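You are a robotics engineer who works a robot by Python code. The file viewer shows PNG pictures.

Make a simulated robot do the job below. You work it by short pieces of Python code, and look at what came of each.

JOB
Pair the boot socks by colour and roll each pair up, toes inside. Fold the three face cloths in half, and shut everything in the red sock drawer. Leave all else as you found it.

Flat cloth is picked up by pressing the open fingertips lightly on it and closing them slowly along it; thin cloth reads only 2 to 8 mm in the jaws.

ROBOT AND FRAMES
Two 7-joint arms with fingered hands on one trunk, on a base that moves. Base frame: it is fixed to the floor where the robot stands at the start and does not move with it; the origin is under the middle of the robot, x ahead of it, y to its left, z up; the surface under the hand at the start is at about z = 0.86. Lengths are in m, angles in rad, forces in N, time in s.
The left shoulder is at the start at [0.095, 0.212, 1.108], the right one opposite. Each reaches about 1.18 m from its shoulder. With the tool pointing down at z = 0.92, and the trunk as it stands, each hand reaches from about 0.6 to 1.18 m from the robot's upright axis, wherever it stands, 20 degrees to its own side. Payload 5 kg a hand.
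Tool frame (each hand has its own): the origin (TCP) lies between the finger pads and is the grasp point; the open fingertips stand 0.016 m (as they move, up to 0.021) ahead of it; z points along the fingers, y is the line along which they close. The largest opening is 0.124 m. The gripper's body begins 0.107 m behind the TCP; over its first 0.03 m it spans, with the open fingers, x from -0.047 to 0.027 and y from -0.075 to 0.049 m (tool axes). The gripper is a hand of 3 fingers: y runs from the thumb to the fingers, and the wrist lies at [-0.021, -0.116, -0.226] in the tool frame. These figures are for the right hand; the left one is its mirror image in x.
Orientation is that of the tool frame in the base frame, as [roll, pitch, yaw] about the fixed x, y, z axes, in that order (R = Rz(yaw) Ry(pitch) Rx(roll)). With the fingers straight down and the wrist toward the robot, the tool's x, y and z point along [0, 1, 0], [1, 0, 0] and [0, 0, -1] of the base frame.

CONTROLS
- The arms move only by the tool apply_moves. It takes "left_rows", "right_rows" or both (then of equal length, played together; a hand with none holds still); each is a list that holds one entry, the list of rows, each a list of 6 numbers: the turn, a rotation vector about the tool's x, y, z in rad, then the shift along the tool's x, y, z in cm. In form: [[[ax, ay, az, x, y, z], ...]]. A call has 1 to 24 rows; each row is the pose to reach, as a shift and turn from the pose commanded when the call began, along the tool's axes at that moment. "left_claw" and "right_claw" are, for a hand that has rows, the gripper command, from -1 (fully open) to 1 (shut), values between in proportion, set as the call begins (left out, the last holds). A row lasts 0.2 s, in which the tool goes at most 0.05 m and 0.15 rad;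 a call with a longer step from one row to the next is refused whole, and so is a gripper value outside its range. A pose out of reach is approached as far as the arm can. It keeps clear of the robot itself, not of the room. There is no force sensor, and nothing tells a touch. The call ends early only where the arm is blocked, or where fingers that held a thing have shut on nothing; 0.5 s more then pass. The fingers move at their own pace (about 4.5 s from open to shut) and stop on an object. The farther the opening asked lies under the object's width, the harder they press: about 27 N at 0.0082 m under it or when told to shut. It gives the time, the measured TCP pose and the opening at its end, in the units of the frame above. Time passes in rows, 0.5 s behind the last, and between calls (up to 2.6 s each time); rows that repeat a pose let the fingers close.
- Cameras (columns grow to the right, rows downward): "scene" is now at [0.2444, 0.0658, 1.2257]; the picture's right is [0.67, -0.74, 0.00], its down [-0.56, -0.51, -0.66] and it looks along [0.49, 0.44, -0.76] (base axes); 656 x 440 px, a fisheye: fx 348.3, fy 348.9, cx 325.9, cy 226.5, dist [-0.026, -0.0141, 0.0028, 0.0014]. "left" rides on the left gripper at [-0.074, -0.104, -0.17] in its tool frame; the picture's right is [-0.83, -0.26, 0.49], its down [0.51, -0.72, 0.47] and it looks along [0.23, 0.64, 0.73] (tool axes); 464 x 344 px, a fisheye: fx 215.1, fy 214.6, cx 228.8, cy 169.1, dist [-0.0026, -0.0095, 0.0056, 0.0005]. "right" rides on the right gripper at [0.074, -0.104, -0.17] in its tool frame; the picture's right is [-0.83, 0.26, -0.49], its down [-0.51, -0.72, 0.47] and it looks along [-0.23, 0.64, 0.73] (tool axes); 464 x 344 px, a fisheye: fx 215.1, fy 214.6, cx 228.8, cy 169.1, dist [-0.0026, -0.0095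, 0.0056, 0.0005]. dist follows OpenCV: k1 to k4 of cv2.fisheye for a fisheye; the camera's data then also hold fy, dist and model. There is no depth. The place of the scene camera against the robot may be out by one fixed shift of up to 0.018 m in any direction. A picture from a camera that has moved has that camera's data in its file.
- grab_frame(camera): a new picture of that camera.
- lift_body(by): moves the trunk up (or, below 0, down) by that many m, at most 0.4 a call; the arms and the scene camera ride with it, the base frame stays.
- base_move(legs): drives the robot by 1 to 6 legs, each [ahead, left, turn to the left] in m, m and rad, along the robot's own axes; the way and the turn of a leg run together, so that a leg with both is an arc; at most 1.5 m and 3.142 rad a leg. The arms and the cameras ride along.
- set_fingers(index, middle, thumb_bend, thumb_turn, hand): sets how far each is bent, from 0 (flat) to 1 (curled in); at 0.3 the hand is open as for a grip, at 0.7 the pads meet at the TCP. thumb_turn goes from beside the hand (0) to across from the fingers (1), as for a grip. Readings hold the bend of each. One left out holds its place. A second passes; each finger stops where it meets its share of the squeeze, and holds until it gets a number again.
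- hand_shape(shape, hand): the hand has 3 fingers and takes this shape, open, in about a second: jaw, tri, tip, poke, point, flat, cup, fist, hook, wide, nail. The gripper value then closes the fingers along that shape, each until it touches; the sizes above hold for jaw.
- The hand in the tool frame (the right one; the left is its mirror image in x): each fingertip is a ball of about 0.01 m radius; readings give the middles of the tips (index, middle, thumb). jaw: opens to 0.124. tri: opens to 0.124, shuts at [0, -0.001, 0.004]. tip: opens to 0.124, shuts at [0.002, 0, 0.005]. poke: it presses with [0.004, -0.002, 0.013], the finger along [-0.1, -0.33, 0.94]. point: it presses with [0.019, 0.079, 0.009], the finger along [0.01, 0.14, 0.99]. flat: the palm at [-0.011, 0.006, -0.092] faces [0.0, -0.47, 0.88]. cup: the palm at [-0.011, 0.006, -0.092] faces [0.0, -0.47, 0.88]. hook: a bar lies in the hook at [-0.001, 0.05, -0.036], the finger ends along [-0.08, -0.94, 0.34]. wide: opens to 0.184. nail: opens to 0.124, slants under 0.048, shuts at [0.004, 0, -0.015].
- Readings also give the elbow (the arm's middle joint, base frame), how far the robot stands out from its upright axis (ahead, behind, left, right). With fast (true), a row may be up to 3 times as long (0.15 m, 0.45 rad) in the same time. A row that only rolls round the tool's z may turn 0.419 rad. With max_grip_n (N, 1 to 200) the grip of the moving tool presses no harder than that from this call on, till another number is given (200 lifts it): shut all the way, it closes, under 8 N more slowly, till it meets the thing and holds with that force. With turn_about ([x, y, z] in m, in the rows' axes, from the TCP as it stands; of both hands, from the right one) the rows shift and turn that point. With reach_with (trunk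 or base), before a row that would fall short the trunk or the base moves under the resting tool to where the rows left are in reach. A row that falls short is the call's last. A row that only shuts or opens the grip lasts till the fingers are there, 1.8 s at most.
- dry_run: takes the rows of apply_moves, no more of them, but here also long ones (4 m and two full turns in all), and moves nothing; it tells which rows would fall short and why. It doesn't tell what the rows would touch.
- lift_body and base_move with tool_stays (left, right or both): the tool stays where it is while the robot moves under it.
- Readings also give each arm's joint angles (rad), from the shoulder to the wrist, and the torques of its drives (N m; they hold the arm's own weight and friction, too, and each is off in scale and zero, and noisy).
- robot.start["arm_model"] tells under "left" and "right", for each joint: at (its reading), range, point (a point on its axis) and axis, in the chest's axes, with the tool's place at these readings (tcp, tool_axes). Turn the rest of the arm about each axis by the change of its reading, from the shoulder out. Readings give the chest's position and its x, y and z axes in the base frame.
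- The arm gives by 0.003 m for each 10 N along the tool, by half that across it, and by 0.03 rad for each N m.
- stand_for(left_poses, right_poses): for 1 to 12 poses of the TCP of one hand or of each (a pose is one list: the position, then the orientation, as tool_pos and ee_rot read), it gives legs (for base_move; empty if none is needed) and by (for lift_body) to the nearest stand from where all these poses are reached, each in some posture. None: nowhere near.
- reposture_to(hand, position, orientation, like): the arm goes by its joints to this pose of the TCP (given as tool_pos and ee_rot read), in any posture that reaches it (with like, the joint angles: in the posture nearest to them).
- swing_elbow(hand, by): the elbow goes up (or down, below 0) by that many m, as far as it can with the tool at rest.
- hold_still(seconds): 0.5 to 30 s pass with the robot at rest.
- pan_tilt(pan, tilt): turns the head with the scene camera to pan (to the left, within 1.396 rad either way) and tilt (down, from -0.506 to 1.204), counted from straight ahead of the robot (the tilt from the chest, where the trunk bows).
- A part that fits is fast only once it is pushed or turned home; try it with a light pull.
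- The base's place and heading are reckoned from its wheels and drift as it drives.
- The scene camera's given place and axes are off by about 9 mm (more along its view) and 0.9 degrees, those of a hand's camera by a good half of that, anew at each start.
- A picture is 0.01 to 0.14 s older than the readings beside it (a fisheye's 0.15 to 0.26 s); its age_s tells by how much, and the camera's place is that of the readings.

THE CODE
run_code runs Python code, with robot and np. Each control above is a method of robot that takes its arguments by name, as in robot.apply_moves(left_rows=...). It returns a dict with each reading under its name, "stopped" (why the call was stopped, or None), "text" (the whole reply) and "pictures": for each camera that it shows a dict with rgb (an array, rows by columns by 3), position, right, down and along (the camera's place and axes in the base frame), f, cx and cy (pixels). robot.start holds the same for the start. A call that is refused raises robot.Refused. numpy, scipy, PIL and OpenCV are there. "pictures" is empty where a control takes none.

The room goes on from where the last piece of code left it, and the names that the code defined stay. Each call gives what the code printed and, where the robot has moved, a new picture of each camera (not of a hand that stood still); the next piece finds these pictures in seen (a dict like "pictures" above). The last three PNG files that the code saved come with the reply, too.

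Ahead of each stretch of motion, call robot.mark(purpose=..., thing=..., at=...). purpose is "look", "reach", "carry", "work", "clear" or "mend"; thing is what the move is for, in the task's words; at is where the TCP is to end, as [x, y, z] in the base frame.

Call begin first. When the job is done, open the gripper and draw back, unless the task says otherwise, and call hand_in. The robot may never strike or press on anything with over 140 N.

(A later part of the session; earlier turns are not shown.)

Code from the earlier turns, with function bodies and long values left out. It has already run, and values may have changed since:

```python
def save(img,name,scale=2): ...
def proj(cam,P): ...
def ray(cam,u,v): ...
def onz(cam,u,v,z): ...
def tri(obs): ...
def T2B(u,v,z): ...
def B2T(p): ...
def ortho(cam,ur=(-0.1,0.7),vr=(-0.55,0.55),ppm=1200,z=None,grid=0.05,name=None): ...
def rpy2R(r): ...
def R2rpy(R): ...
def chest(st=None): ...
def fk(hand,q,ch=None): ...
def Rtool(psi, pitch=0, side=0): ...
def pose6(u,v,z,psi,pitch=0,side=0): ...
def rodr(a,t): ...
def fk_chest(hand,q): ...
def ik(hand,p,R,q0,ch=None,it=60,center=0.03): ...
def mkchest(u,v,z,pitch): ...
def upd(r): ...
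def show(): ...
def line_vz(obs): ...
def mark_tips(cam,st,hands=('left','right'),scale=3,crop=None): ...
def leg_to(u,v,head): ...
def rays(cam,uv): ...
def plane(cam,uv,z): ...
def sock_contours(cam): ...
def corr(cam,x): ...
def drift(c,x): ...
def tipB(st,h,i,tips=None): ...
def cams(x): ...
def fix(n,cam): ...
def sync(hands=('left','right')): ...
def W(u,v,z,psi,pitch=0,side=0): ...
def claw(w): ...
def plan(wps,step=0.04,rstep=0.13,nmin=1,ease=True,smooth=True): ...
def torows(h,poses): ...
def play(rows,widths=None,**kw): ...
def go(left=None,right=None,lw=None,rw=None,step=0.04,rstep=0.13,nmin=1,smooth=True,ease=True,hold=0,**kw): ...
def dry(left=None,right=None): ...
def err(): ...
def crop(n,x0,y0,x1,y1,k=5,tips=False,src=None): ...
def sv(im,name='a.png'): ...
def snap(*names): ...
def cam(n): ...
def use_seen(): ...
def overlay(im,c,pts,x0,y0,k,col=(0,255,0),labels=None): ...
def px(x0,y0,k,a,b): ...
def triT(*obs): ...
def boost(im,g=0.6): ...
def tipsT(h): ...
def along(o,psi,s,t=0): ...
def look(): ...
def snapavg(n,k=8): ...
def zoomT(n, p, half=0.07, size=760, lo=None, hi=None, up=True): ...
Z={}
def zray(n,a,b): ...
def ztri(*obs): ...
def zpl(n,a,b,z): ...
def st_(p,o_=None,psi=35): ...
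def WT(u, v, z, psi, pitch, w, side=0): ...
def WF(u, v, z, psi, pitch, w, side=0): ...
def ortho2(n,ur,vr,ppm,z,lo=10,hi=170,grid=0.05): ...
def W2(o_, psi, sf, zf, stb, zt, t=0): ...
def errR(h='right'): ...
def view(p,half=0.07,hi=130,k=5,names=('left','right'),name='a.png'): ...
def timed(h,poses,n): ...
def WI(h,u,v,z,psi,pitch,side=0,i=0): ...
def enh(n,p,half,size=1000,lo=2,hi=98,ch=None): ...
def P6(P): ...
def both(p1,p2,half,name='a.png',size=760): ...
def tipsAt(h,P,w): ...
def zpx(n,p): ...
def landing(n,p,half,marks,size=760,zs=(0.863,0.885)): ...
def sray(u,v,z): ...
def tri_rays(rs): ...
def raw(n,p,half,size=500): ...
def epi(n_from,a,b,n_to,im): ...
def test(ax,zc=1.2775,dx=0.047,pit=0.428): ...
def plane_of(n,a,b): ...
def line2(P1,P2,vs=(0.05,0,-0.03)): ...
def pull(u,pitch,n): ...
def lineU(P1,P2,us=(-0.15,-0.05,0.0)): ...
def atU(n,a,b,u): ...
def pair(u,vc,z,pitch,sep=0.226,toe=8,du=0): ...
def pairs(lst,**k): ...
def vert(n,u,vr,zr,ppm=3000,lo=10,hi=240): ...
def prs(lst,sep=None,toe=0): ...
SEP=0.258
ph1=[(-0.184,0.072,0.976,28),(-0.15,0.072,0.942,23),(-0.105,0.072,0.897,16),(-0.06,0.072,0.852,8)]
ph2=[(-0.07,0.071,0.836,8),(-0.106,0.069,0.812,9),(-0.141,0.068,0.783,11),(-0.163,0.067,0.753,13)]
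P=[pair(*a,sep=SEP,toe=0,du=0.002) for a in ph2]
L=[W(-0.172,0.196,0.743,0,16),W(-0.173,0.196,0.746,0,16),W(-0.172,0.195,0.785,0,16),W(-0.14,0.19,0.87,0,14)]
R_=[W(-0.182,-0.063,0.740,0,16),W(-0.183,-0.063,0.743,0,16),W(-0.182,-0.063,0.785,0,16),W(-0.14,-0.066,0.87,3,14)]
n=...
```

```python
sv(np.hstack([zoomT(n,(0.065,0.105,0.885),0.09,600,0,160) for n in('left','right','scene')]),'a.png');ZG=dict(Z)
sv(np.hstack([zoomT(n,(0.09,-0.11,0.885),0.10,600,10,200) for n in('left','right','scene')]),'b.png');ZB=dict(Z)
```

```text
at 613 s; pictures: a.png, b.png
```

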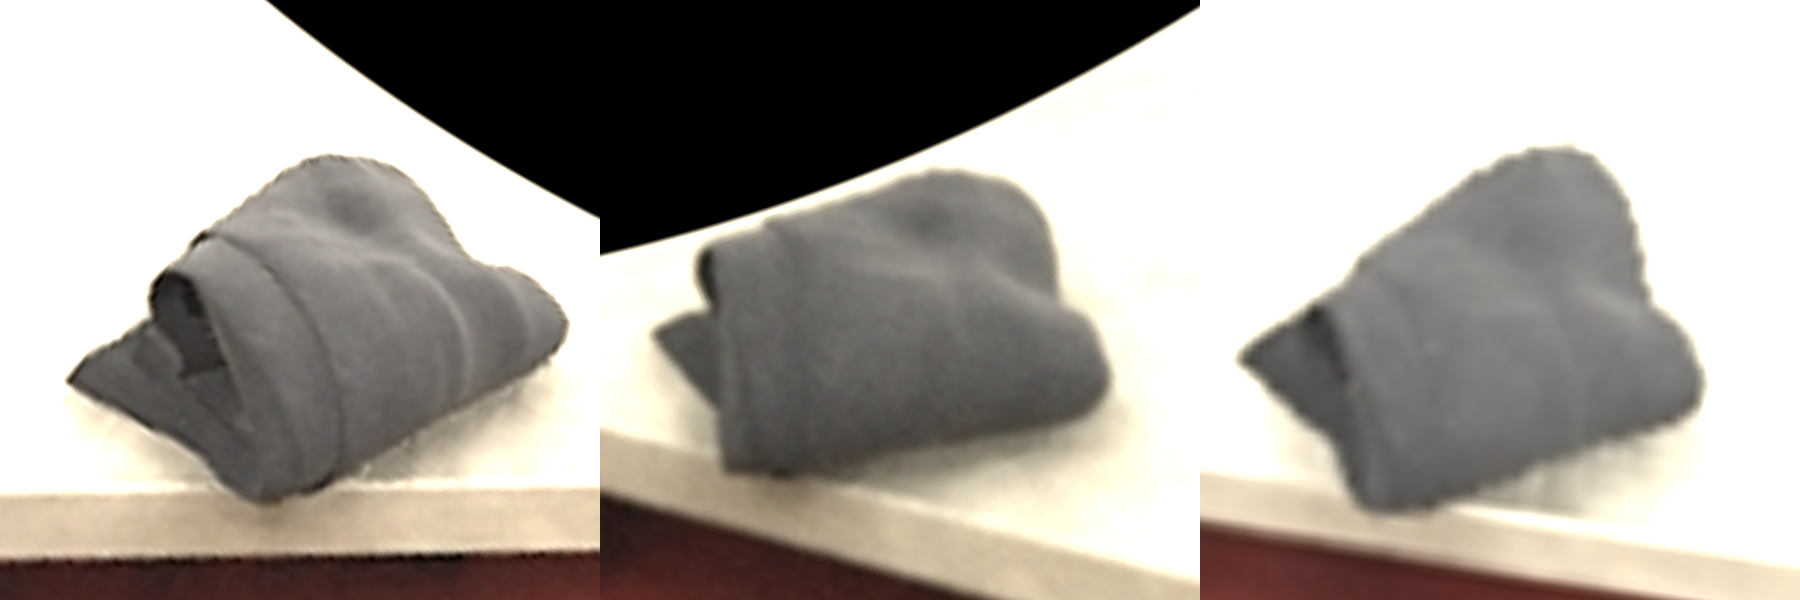

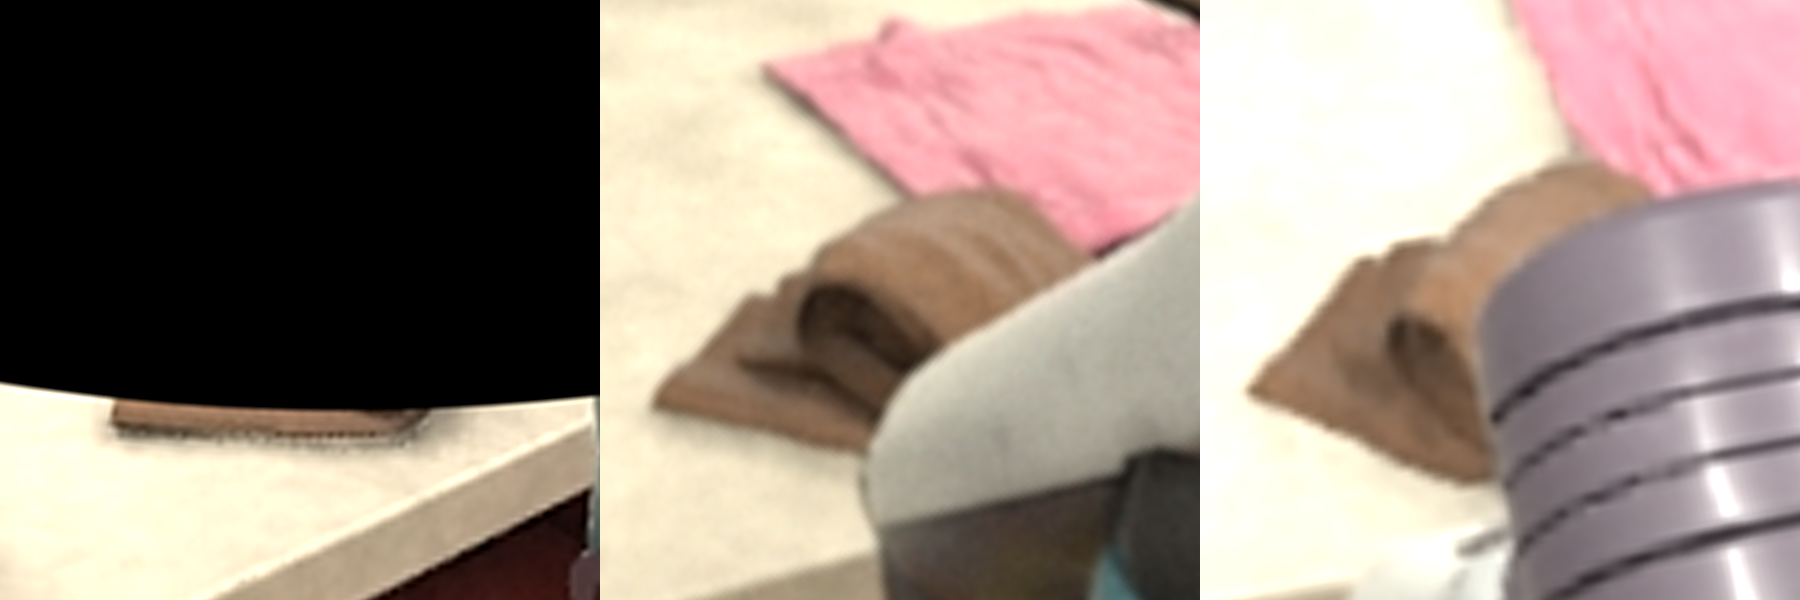

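```python
L=[W(-0.11,0.21,0.94,-12,12),W(-0.07,0.24,0.985,-25,8),W(-0.06,0.25,0.99,-30,8)]
R_=[W(-0.10,-0.08,0.945,12,10),W(-0.01,-0.11,0.985,30,2),W(0.082,-0.127,0.968,42,-5)]
r=robot.dry_run(left_rows=torows('left',L),right_rows=torows('right',R_));print(r['text'][:100])
robot.mark(purpose='reach',thing='brown sock roll',at=list(R_[-1][0]))
go(left=L,right=R_,rw=0.112,step=0.024)
show();print(tipsT('right'))
for n in('left','right','scene'): snapavg(n,6)
sv(ortho2('right',(0.0,0.2),(-0.23,0.0),3500,0.88,10,200),'a.png')
sv(np.hstack([zoomT(n,(0.09,-0.11,0.885),0.09,600,10,200) for n in('left','right','scene')]),'b.png');ZB=dict(Z)
```

```text
every row is in reach
left fingertips at the last pose, as now bent (base frame): [[0.391, 0.572, 0.
left T [-0.0584  0.2504  0.9902] w 0.0292 elbow [-0.4   0.65  1.2 ] q [1.548, 1.236, -1.15, 2.227, 1.232, -1.19, 0.469]
right T [ 0.0838 -0.1273  0.9682] w 0.1136 elbow [-0.28 -0.58  1.2 ] q [1.754, 0.942, -1.443, 1.927, 1.197, -0.845, 0.323]
[array([ 0.1273, -0.0766,  0.9682]), array([ 0.1436, -0.095 ,  0.9698]), array([ 0.0349, -0.1729,  0.9591])]
at 616 s; pictures: scene, right, left, a.png, b.png
```

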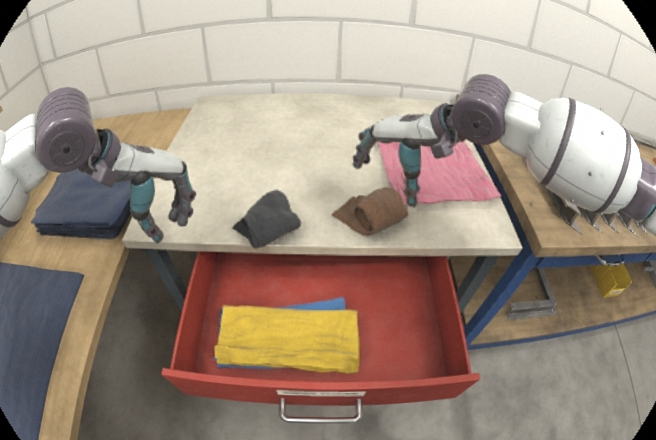

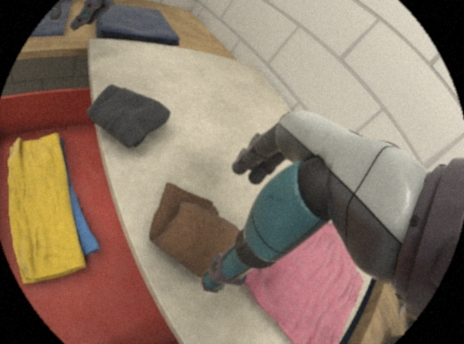

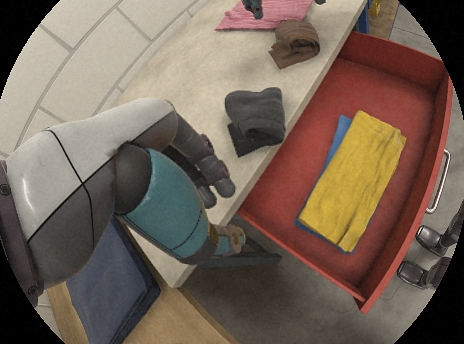

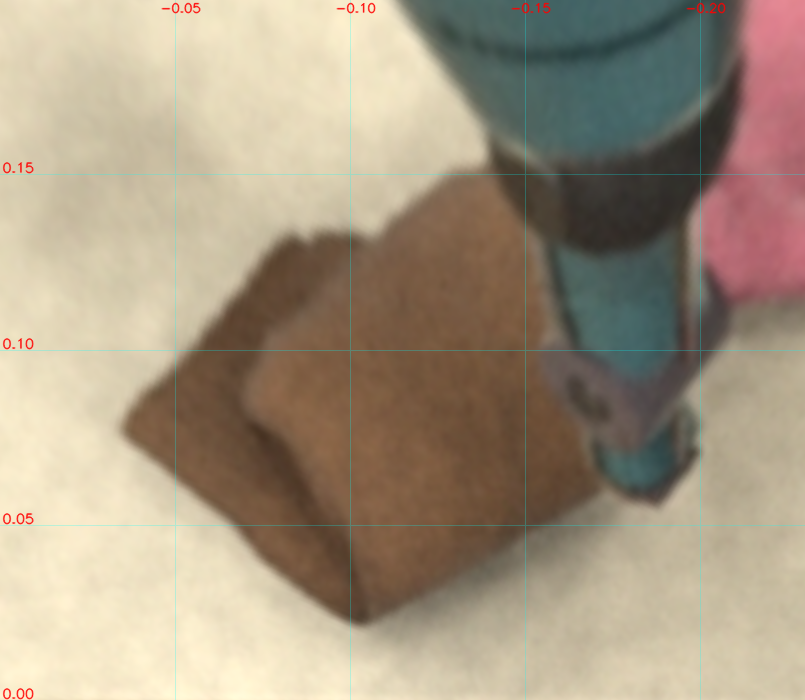

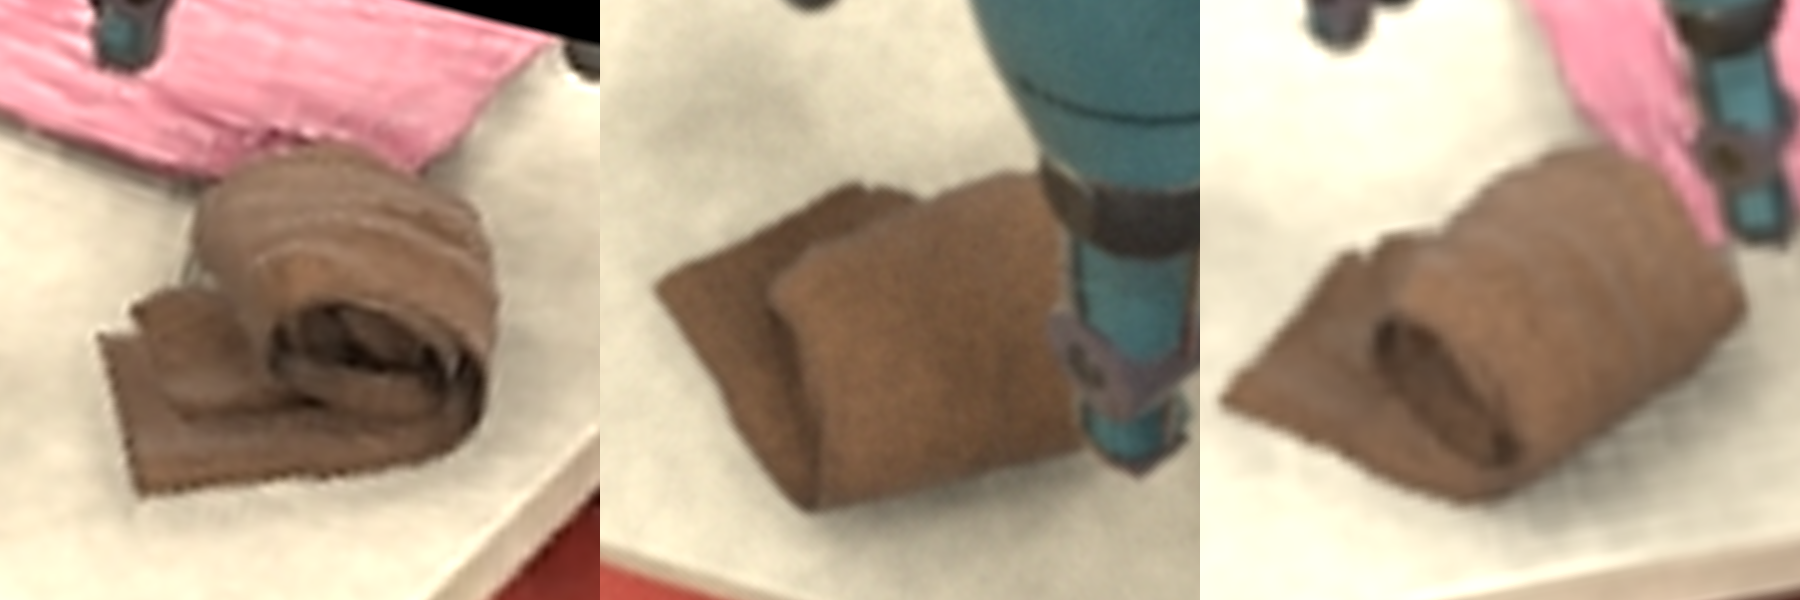

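```python
PG=W(0.077,-0.127,0.8885,38,-10)
robot.mark(purpose='reach',thing='brown sock roll',at=list(PG[0]))
go(right=[W(0.079,-0.126,0.925,39,-9),PG],step=0.018)
print(tipsT('right'))
play({'right':timed('right',[PG],[14])},{'right':0.036})
show();print(tipsT('right'))
for n in('left','right','scene'): snapavg(n,6)
sv(np.hstack([zoomT(n,(0.085,-0.115,0.89),0.09,600,10,200) for n in('left','right','scene')]),'b.png');ZB=dict(Z)
```

```text
[array([ 0.1253, -0.0799,  0.894 ]), array([ 0.1401, -0.0994,  0.8956]), array([ 0.0274, -0.1687,  0.8733])]
left T [-0.0584  0.2504  0.9901] w 0.0292 elbow [-0.4   0.65  1.2 ] q [1.548, 1.236, -1.15, 2.227, 1.232, -1.19, 0.471]
right T [ 0.0782 -0.1271  0.8889] w 0.0163 elbow [-0.3  -0.58  1.15] q [1.6, 0.958, -1.457, 1.943, 0.911, -0.693, 0.51]
[array([ 0.0841, -0.1102,  0.887 ]), array([ 0.1017, -0.1291,  0.8864]), array([ 0.0609, -0.1417,  0.88  ])]
at 622 s; pictures: scene, right, b.png
```

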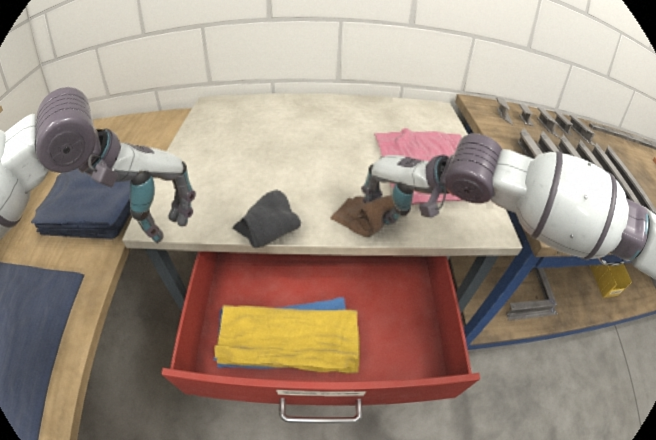

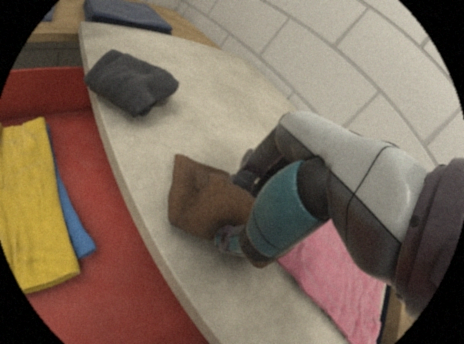

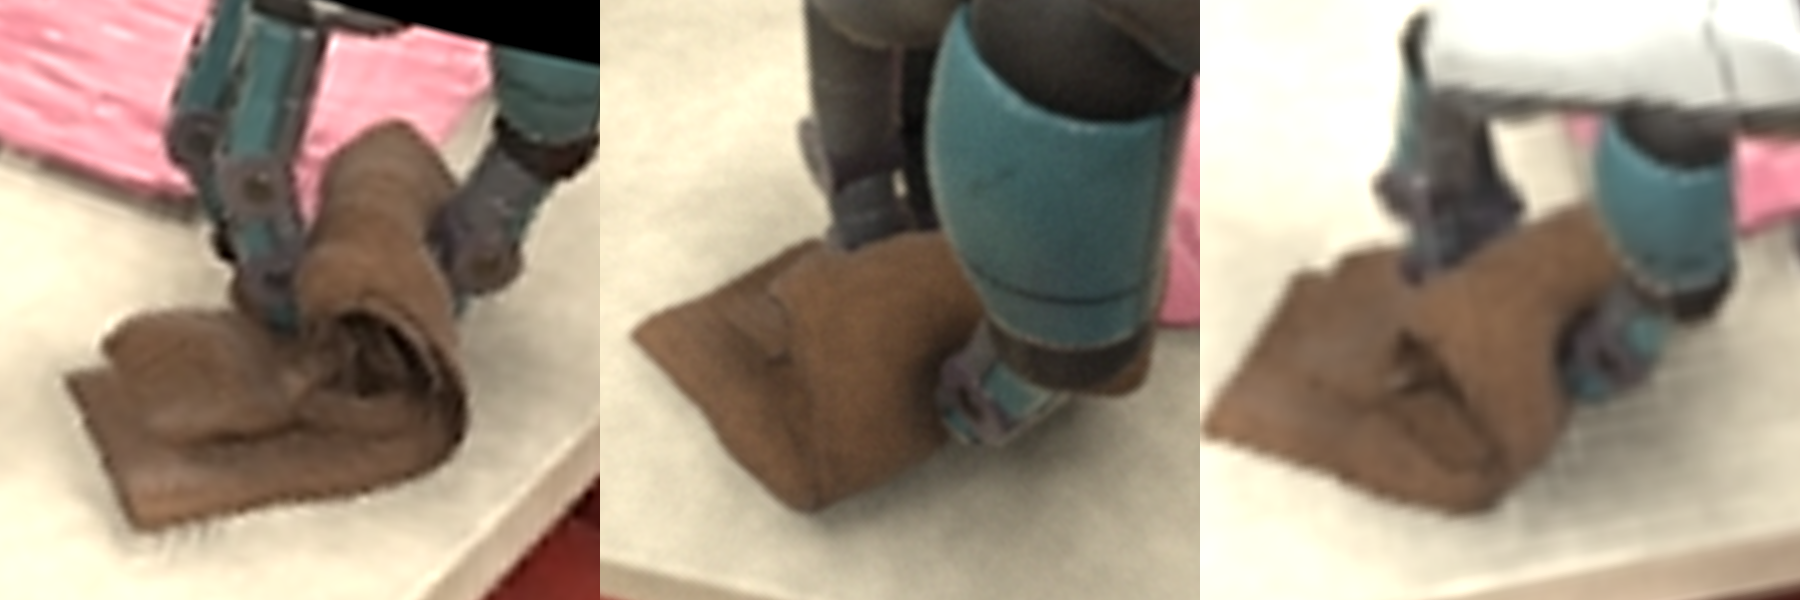

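```python
R1=[W(0.088,-0.118,0.93,38,-10),W(0.085,-0.116,0.985,42,-10),W(0.03,-0.11,1.01,58,-10),W(-0.055,-0.10,0.985,78,-10),W(-0.075,-0.095,0.91,82,-10),W(-0.074,-0.093,0.85,82,-10)]
R2=[W(-0.074,-0.095,0.81,82,-10),W(-0.074,-0.18,0.732,82,-10)]
r=robot.dry_run(right_rows=torows('right',R1+R2));print(r['text'][:100])
robot.mark(purpose='carry',thing='brown sock roll',at=list(R1[-1][0]))
go(right=R1[:2],step=0.02)
show()
for n in('left','right','scene'): snapavg(n,4)
sv(np.hstack([zoomT(n,(0.085,-0.116,0.95),0.10,600,10,200) for n in('left','right','scene')]),'b.png');ZB=dict(Z)
```

```text
every row is in reach
right fingertips at the last pose, as now bent (base frame): [[0.488, 0.188, 0
left T [-0.0583  0.2503  0.9899] w 0.0292 elbow [-0.4   0.65  1.2 ] q [1.546, 1.236, -1.15, 2.227, 1.23, -1.19, 0.471]
right T [ 0.0867 -0.1166  0.985 ] w 0.0163 elbow [-0.29 -0.58  1.2 ] q [1.738, 0.958, -1.421, 1.962, 1.134, -0.78, 0.37]
at 624 s; pictures: scene, right, b.png
```

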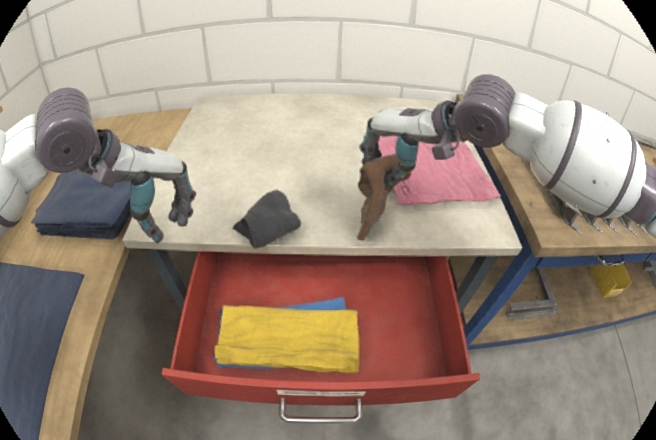

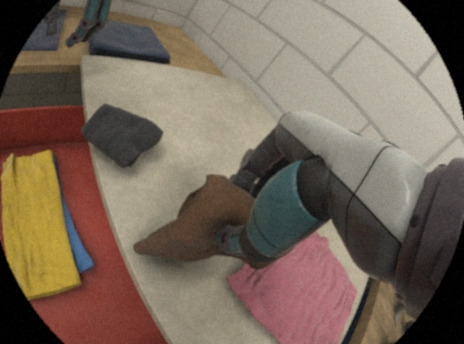

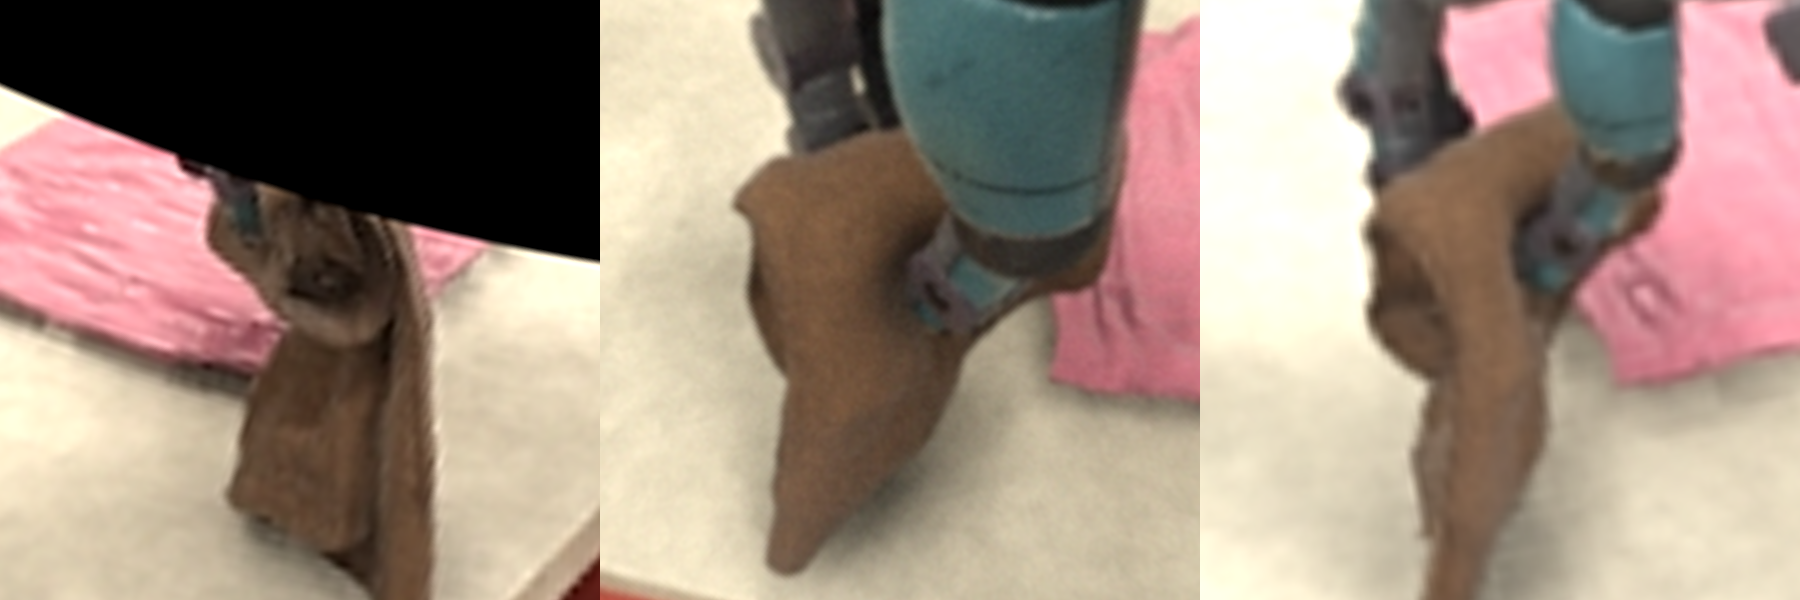

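```python
for n in('left','right','scene'): snapavg(n,8)
sv(np.hstack([zoomT(n,(0.07,-0.11,0.92),0.10,600,10,200) for n in('left','right','scene')]),'b.png');ZB=dict(Z)
```

```text
at 624 s; pictures: b.png
```

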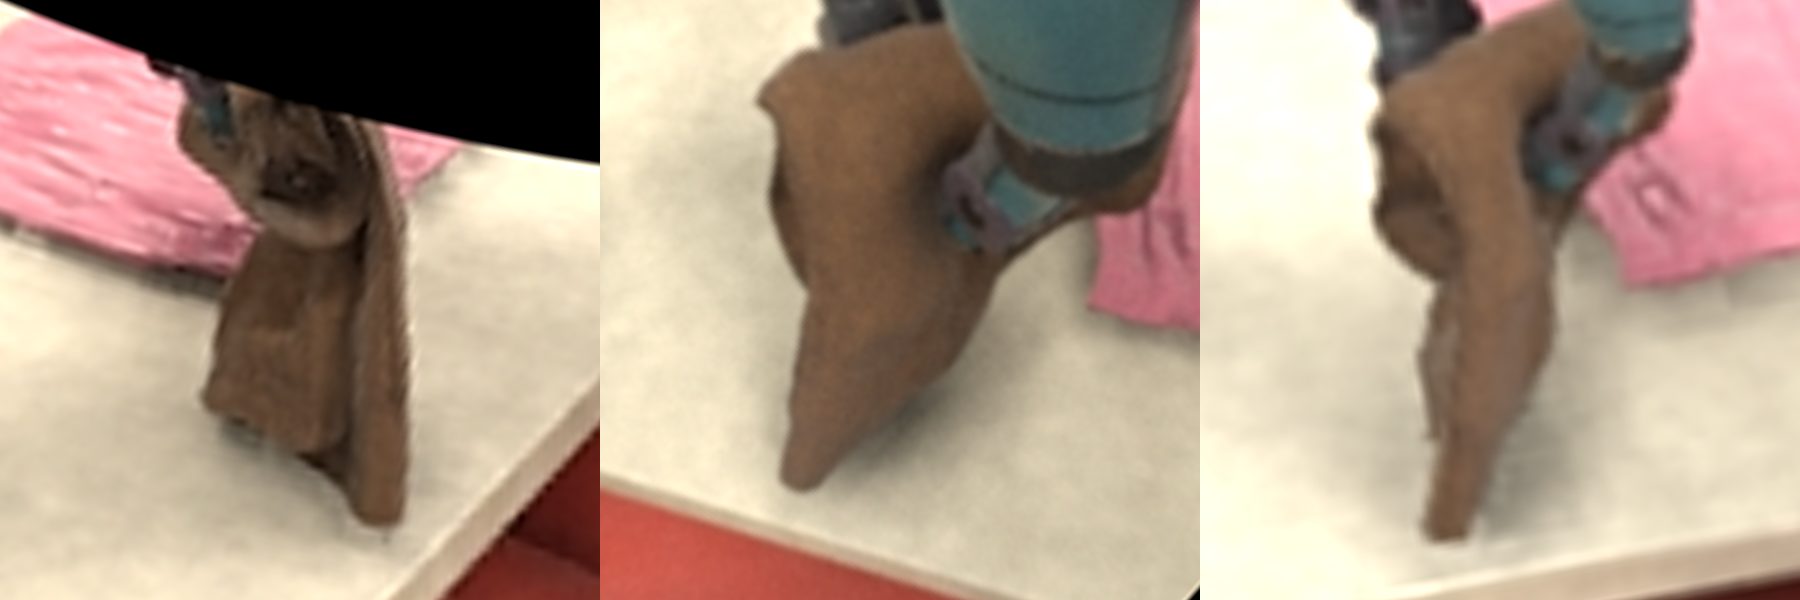

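```python
print('outer cuff corner',ztri(('left',380,525),('right',202,490),('scene',247,540)))
print('inner cuff far corner',ztri(('left',207,405),('scene',232,438)))
print('roll left end bottom',ztri(('left',320,245),('scene',235,277)))
print('roll right end',ztri(('right',550,200),('scene',468,115)))
```

```text
outer cuff corner (array([ 0.019, -0.084,  0.862]), [0.0023, 0.0045, 0.0041])
inner cuff far corner (array([ 0.081, -0.086,  0.871]), [0.016, 0.016])
roll left end bottom (array([ 0.044, -0.083,  0.961]), [0.0011, 0.0011])
roll right end (array([ 0.101, -0.177,  0.961]), [0.0023, 0.0023])
at 624 s; pictures: none, as the robot has not moved
```

```python
R1=[W(0.06,-0.114,1.012,50,-10),W(-0.01,-0.11,1.02,66,-10),W(-0.068,-0.108,0.985,78,-10),W(-0.078,-0.108,0.91,80,-10),W(-0.074,-0.108,0.845,80,-10)]
robot.mark(purpose='carry',thing='brown sock roll',at=list(R1[-1][0]))
go(right=R1,step=0.028)
show()
for n in('left','right','scene'): snapavg(n,6)
sv(np.hstack([zoomT(n,(-0.10,-0.11,0.775),0.11,600,10,200) for n in('left','right','scene')]),'b.png');ZB=dict(Z)
```

```text
left T [-0.0581  0.2504  0.99  ] w 0.0292 elbow [-0.4   0.65  1.2 ] q [1.548, 1.236, -1.15, 2.227, 1.23, -1.19, 0.471]
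right T [-0.0722 -0.1084  0.8446] w 0.015 elbow [-0.34 -0.61  1.14] q [1.513, 1.04, -1.482, 2.021, 1.679, -0.66, -0.665]
at 633 s; pictures: scene, right, b.png
```

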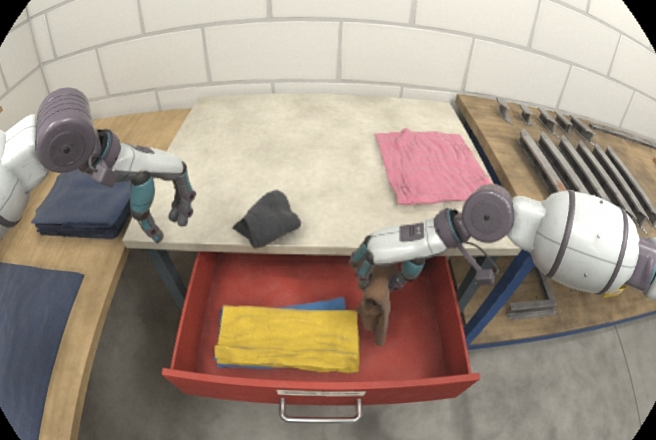

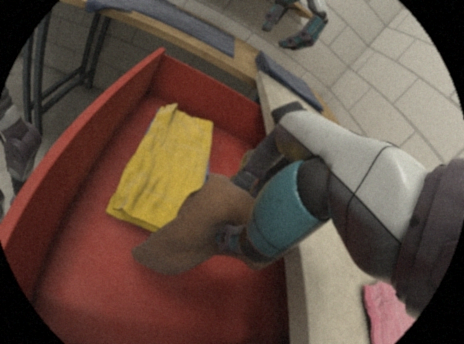

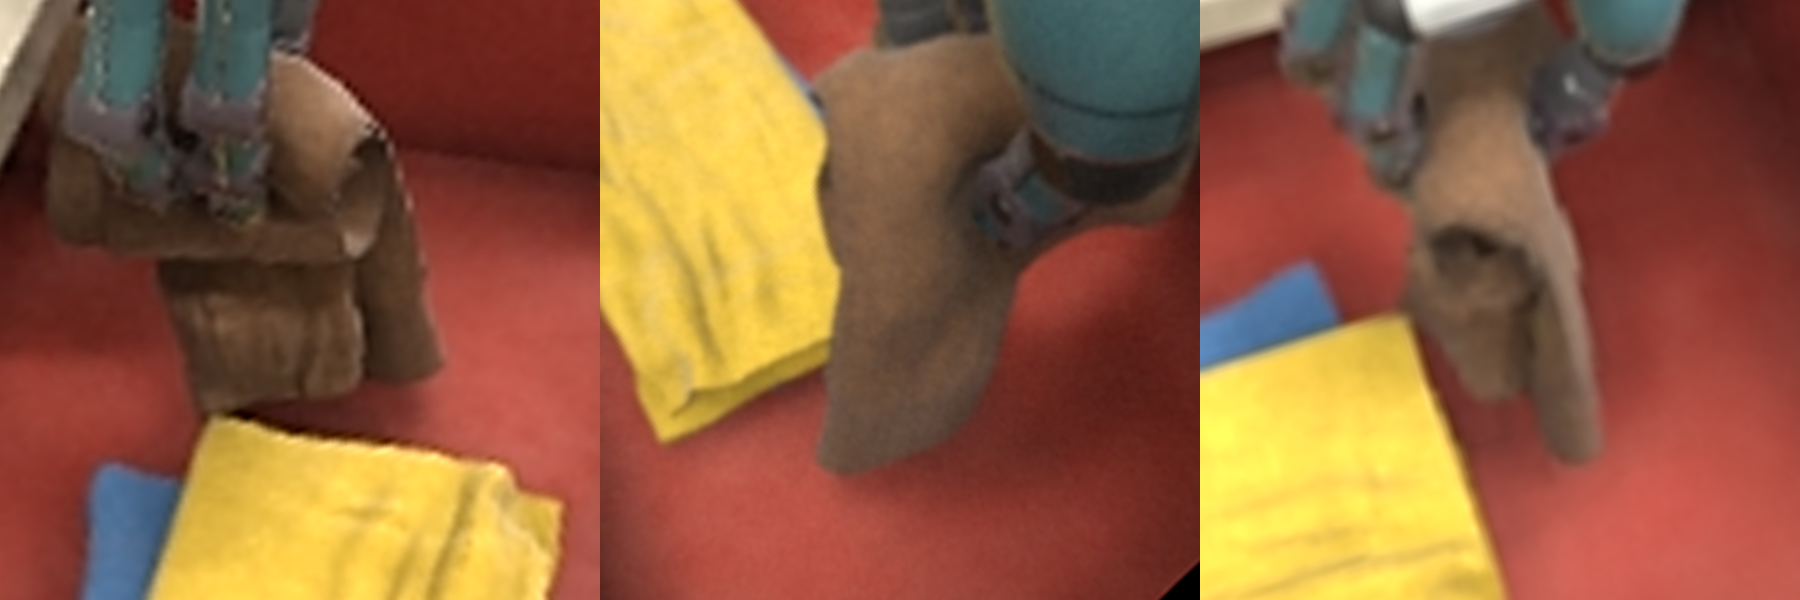

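```python
print('outer cuff corner',ztri(('left',440,372),('right',230,470),('scene',385,460)))
print('inner cuff near corner',ztri(('left',345,392),('scene',305,398)))
print('inner cuff far corner',ztri(('left',200,412),('scene',208,305)))
print('roll left end bottom',ztri(('left',360,255),('scene',280,335)))
print('yellow far right corner',ztri(('left',215,417),('scene',207,315)))
print(tipsT('right'))
```

```text
outer cuff corner (array([-0.149, -0.131,  0.717]), [0.0042, 0.0031, 0.0039])
inner cuff near corner (array([-0.118, -0.106,  0.73 ]), [0.0006, 0.0006])
inner cuff far corner (array([-0.067, -0.084,  0.732]), [0.0008, 0.0008])
roll left end bottom (array([-0.127, -0.094,  0.816]), [0.0052, 0.0052])
yellow far right corner (array([-0.073, -0.081,  0.734]), [0.0001, 0.0001])
[array([-0.0791, -0.0919,  0.8427]), array([-0.0541, -0.0967,  0.8415]), array([-0.0767, -0.1301,  0.8371])]
at 633 s; pictures: none, as the robot has not moved
```

```python
R2=[W(-0.075,-0.124,0.826,80,-10),W(-0.078,-0.148,0.797,80,-8),W(-0.080,-0.174,0.766,80,-2),W(-0.078,-0.193,0.741,80,5)]
robot.mark(purpose='carry',thing='brown sock roll',at=list(R2[-1][0]))
go(right=R2,step=0.014)
show()
for n in('left','right','scene'): snapavg(n,6)
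sv(np.hstack([zoomT(n,(-0.09,-0.16,0.73),0.10,600,10,200) for n in('left','right','scene')]),'b.png');ZB=dict(Z)
```

```text
left T [-0.0583  0.2503  0.9901] w 0.0292 elbow [-0.4   0.65  1.2 ] q [1.548, 1.236, -1.15, 2.227, 1.23, -1.19, 0.471]
right T [-0.0763 -0.1933  0.741 ] w 0.015 elbow [-0.34 -0.61  1.14] q [1.499, 1.033, -1.597, 1.908, 1.51, -0.754, -0.646]
at 636 s; pictures: scene, right, b.png
```

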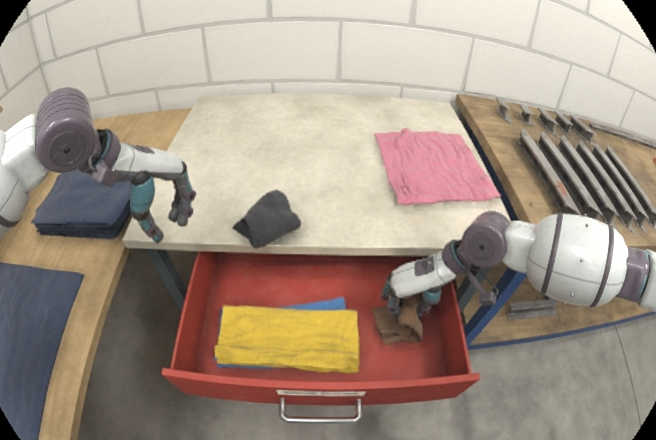

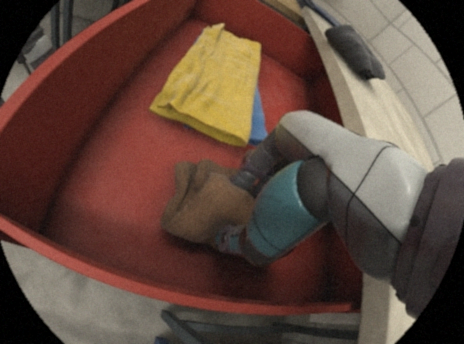

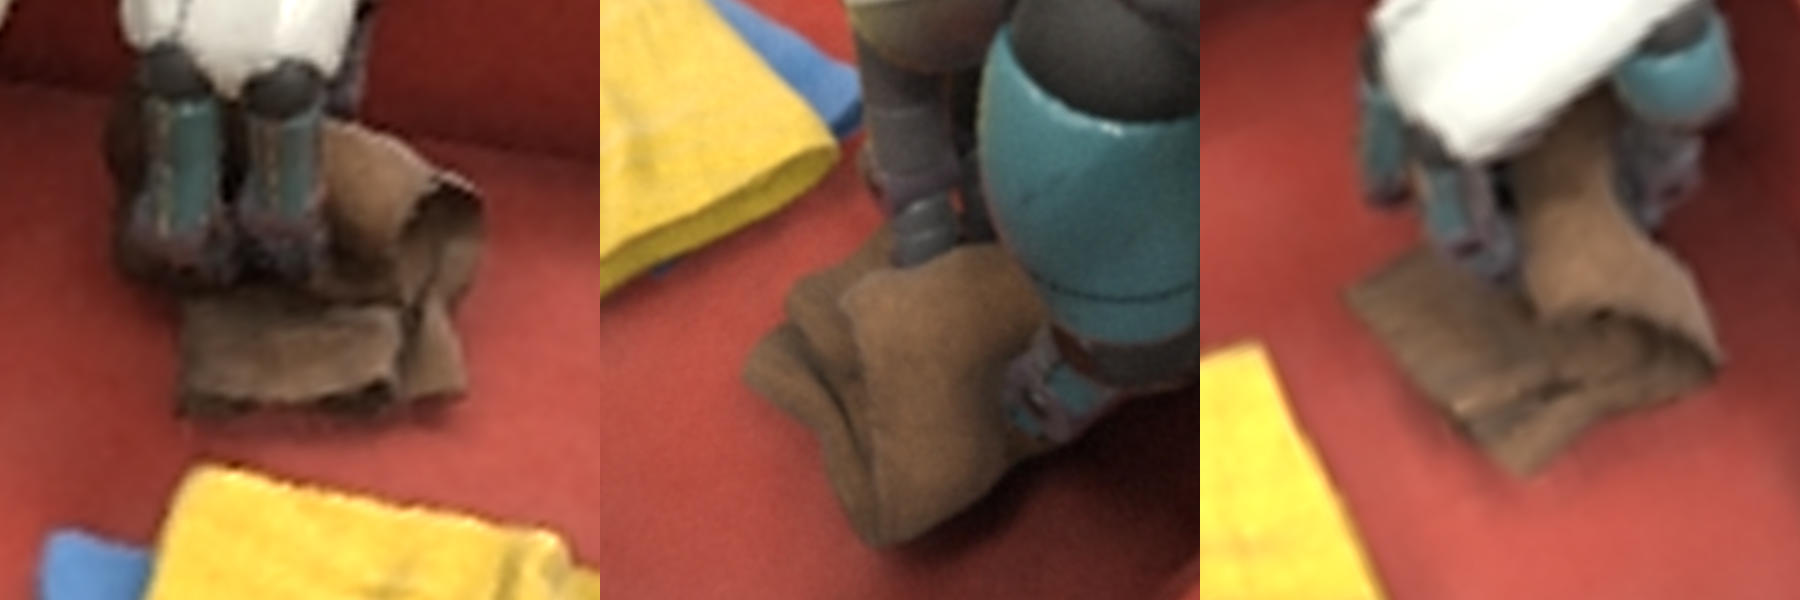

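```python
robot.mark(purpose='clear',thing='brown sock roll',at=list(T2B(-0.085,-0.165,0.86)))
play({'right':timed('right',[W(-0.071,-0.182,0.742,80,12)],[3])})
play({'right':timed('right',[W(-0.069,-0.156,0.750,80,10),W(-0.069,-0.156,0.752,80,9)],[10,2])},{'right':0.078})
show();print(tipsT('right'))
for n in('left','right','scene'): snapavg(n,6)
sv(np.hstack([zoomT(n,(-0.085,-0.16,0.73),0.10,600,10,200) for n in('left','right','scene')]),'b.png');ZB=dict(Z)
```

```text
left T [-0.0585  0.2502  0.9901] w 0.0292 elbow [-0.4   0.65  1.2 ] q [1.545, 1.236, -1.152, 2.227, 1.229, -1.189, 0.471]
right T [-0.0672 -0.1556  0.7519] w 0.0772 elbow [-0.3  -0.58  1.13] q [1.545, 0.944, -1.614, 1.913, 1.398, -0.834, -0.478]
[array([-0.0675, -0.1072,  0.7398]), array([-0.0426, -0.1114,  0.739 ]), array([-0.0755, -0.2047,  0.757 ])]
at 640 s; pictures: scene, right, b.png
```

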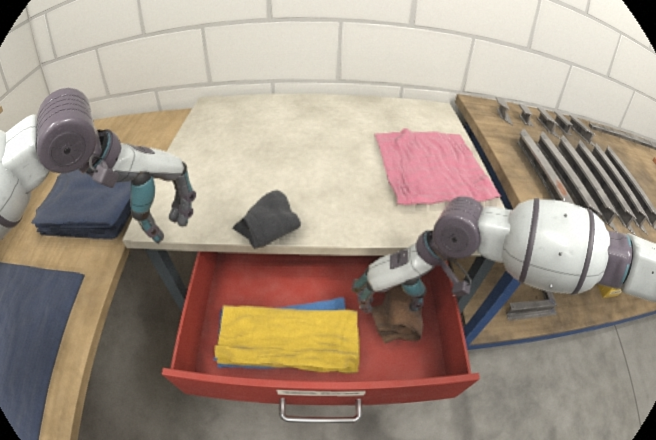

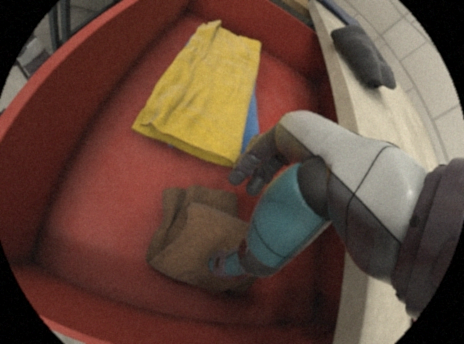

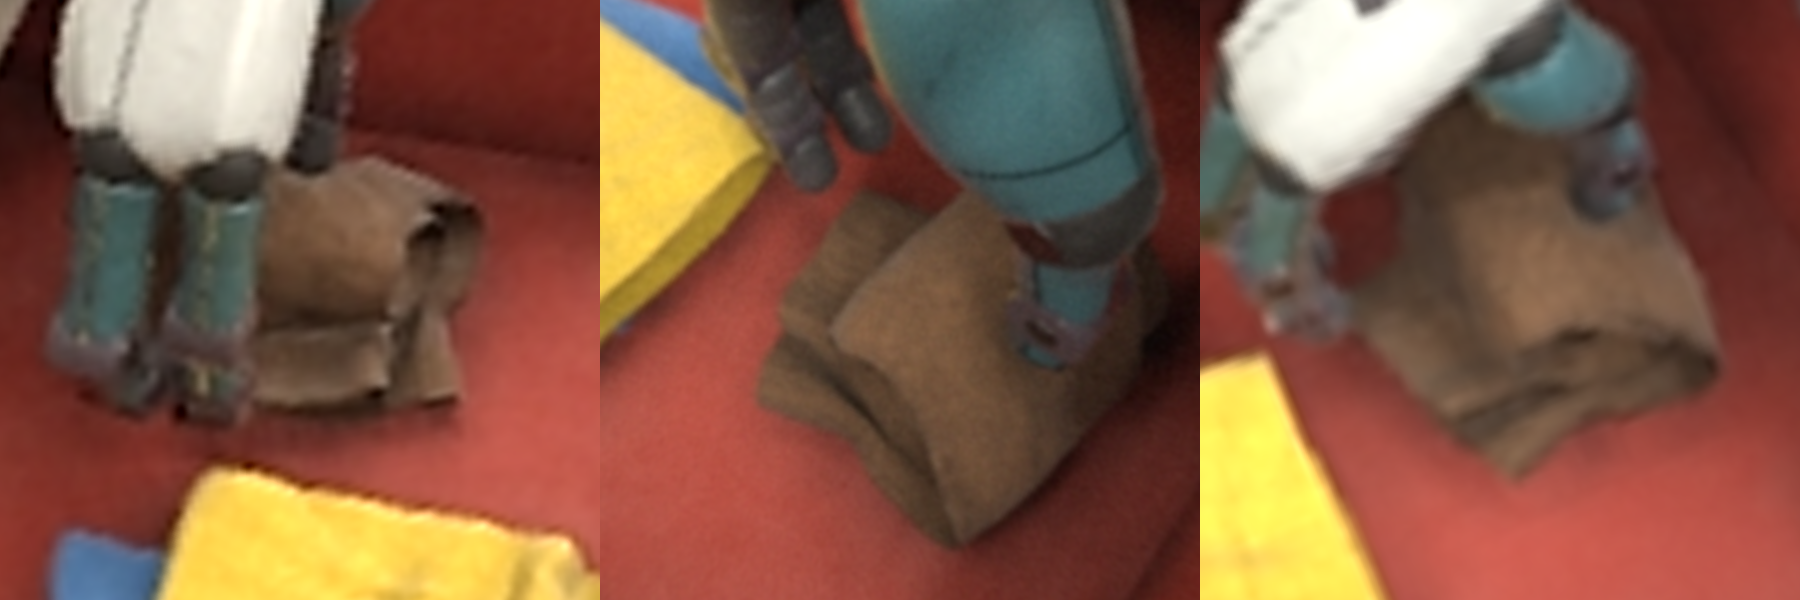

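```python
robot.mark(purpose='clear',thing='brown sock roll',at=list(T2B(-0.08,-0.16,0.82)))
play({'right':timed('right',[W(-0.074,-0.160,0.78,80,8),W(-0.08,-0.16,0.82,80,7)],[2,2])})
R_=[W(-0.08,-0.145,0.89,76,5),W(-0.055,-0.08,0.965,64,2),W(0.005,0.03,0.99,50,-2),W(0.058,0.10,0.968,42,-5)]
r=robot.dry_run(right_rows=torows('right',R_));print(r['text'][:100])
robot.mark(purpose='reach',thing='grey sock roll',at=list(R_[-1][0]))
go(right=R_,rw=0.116,step=0.032)
show();print(tipsT('right'))
for n in('left','right','scene'): snapavg(n,6)
sv(np.hstack([ortho2('right',(-0.03,0.17),(0.0,0.21),3500,0.885,0,150),ortho2('left',(-0.03,0.17),(0.0,0.21),3500,0.885,0,150)]),'a.png')
sv(np.hstack([zoomT(n,(0.06,0.105,0.885),0.09,600,0,150) for n in('left','right','scene')]),'b.png');ZG=dict(Z)
sv(np.hstack([zoomT(n,(-0.085,-0.17,0.73),0.10,600,10,200) for n in('left','right','scene')]),'c.png');ZB=dict(Z)
```

```text
every row is in reach
right fingertips at the last pose, as now bent (base frame): [[0.546, 0.531, 0
left T [-0.0588  0.2496  0.9904] w 0.0292 elbow [-0.4   0.65  1.2 ] q [1.548, 1.236, -1.15, 2.229, 1.232, -1.192, 0.471]
right T [0.0601 0.099  0.9678] w 0.1142 elbow [-0.16 -0.43  1.16] q [1.749, 0.536, -1.452, 1.892, 0.906, -1.037, 0.712]
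[array([0.1041, 0.1499, 0.9684]), array([0.1209, 0.1334, 0.9685]), array([0.0092, 0.0533, 0.9593])]
at 645 s; pictures: scene, right, a.png, b.png, c.png
```

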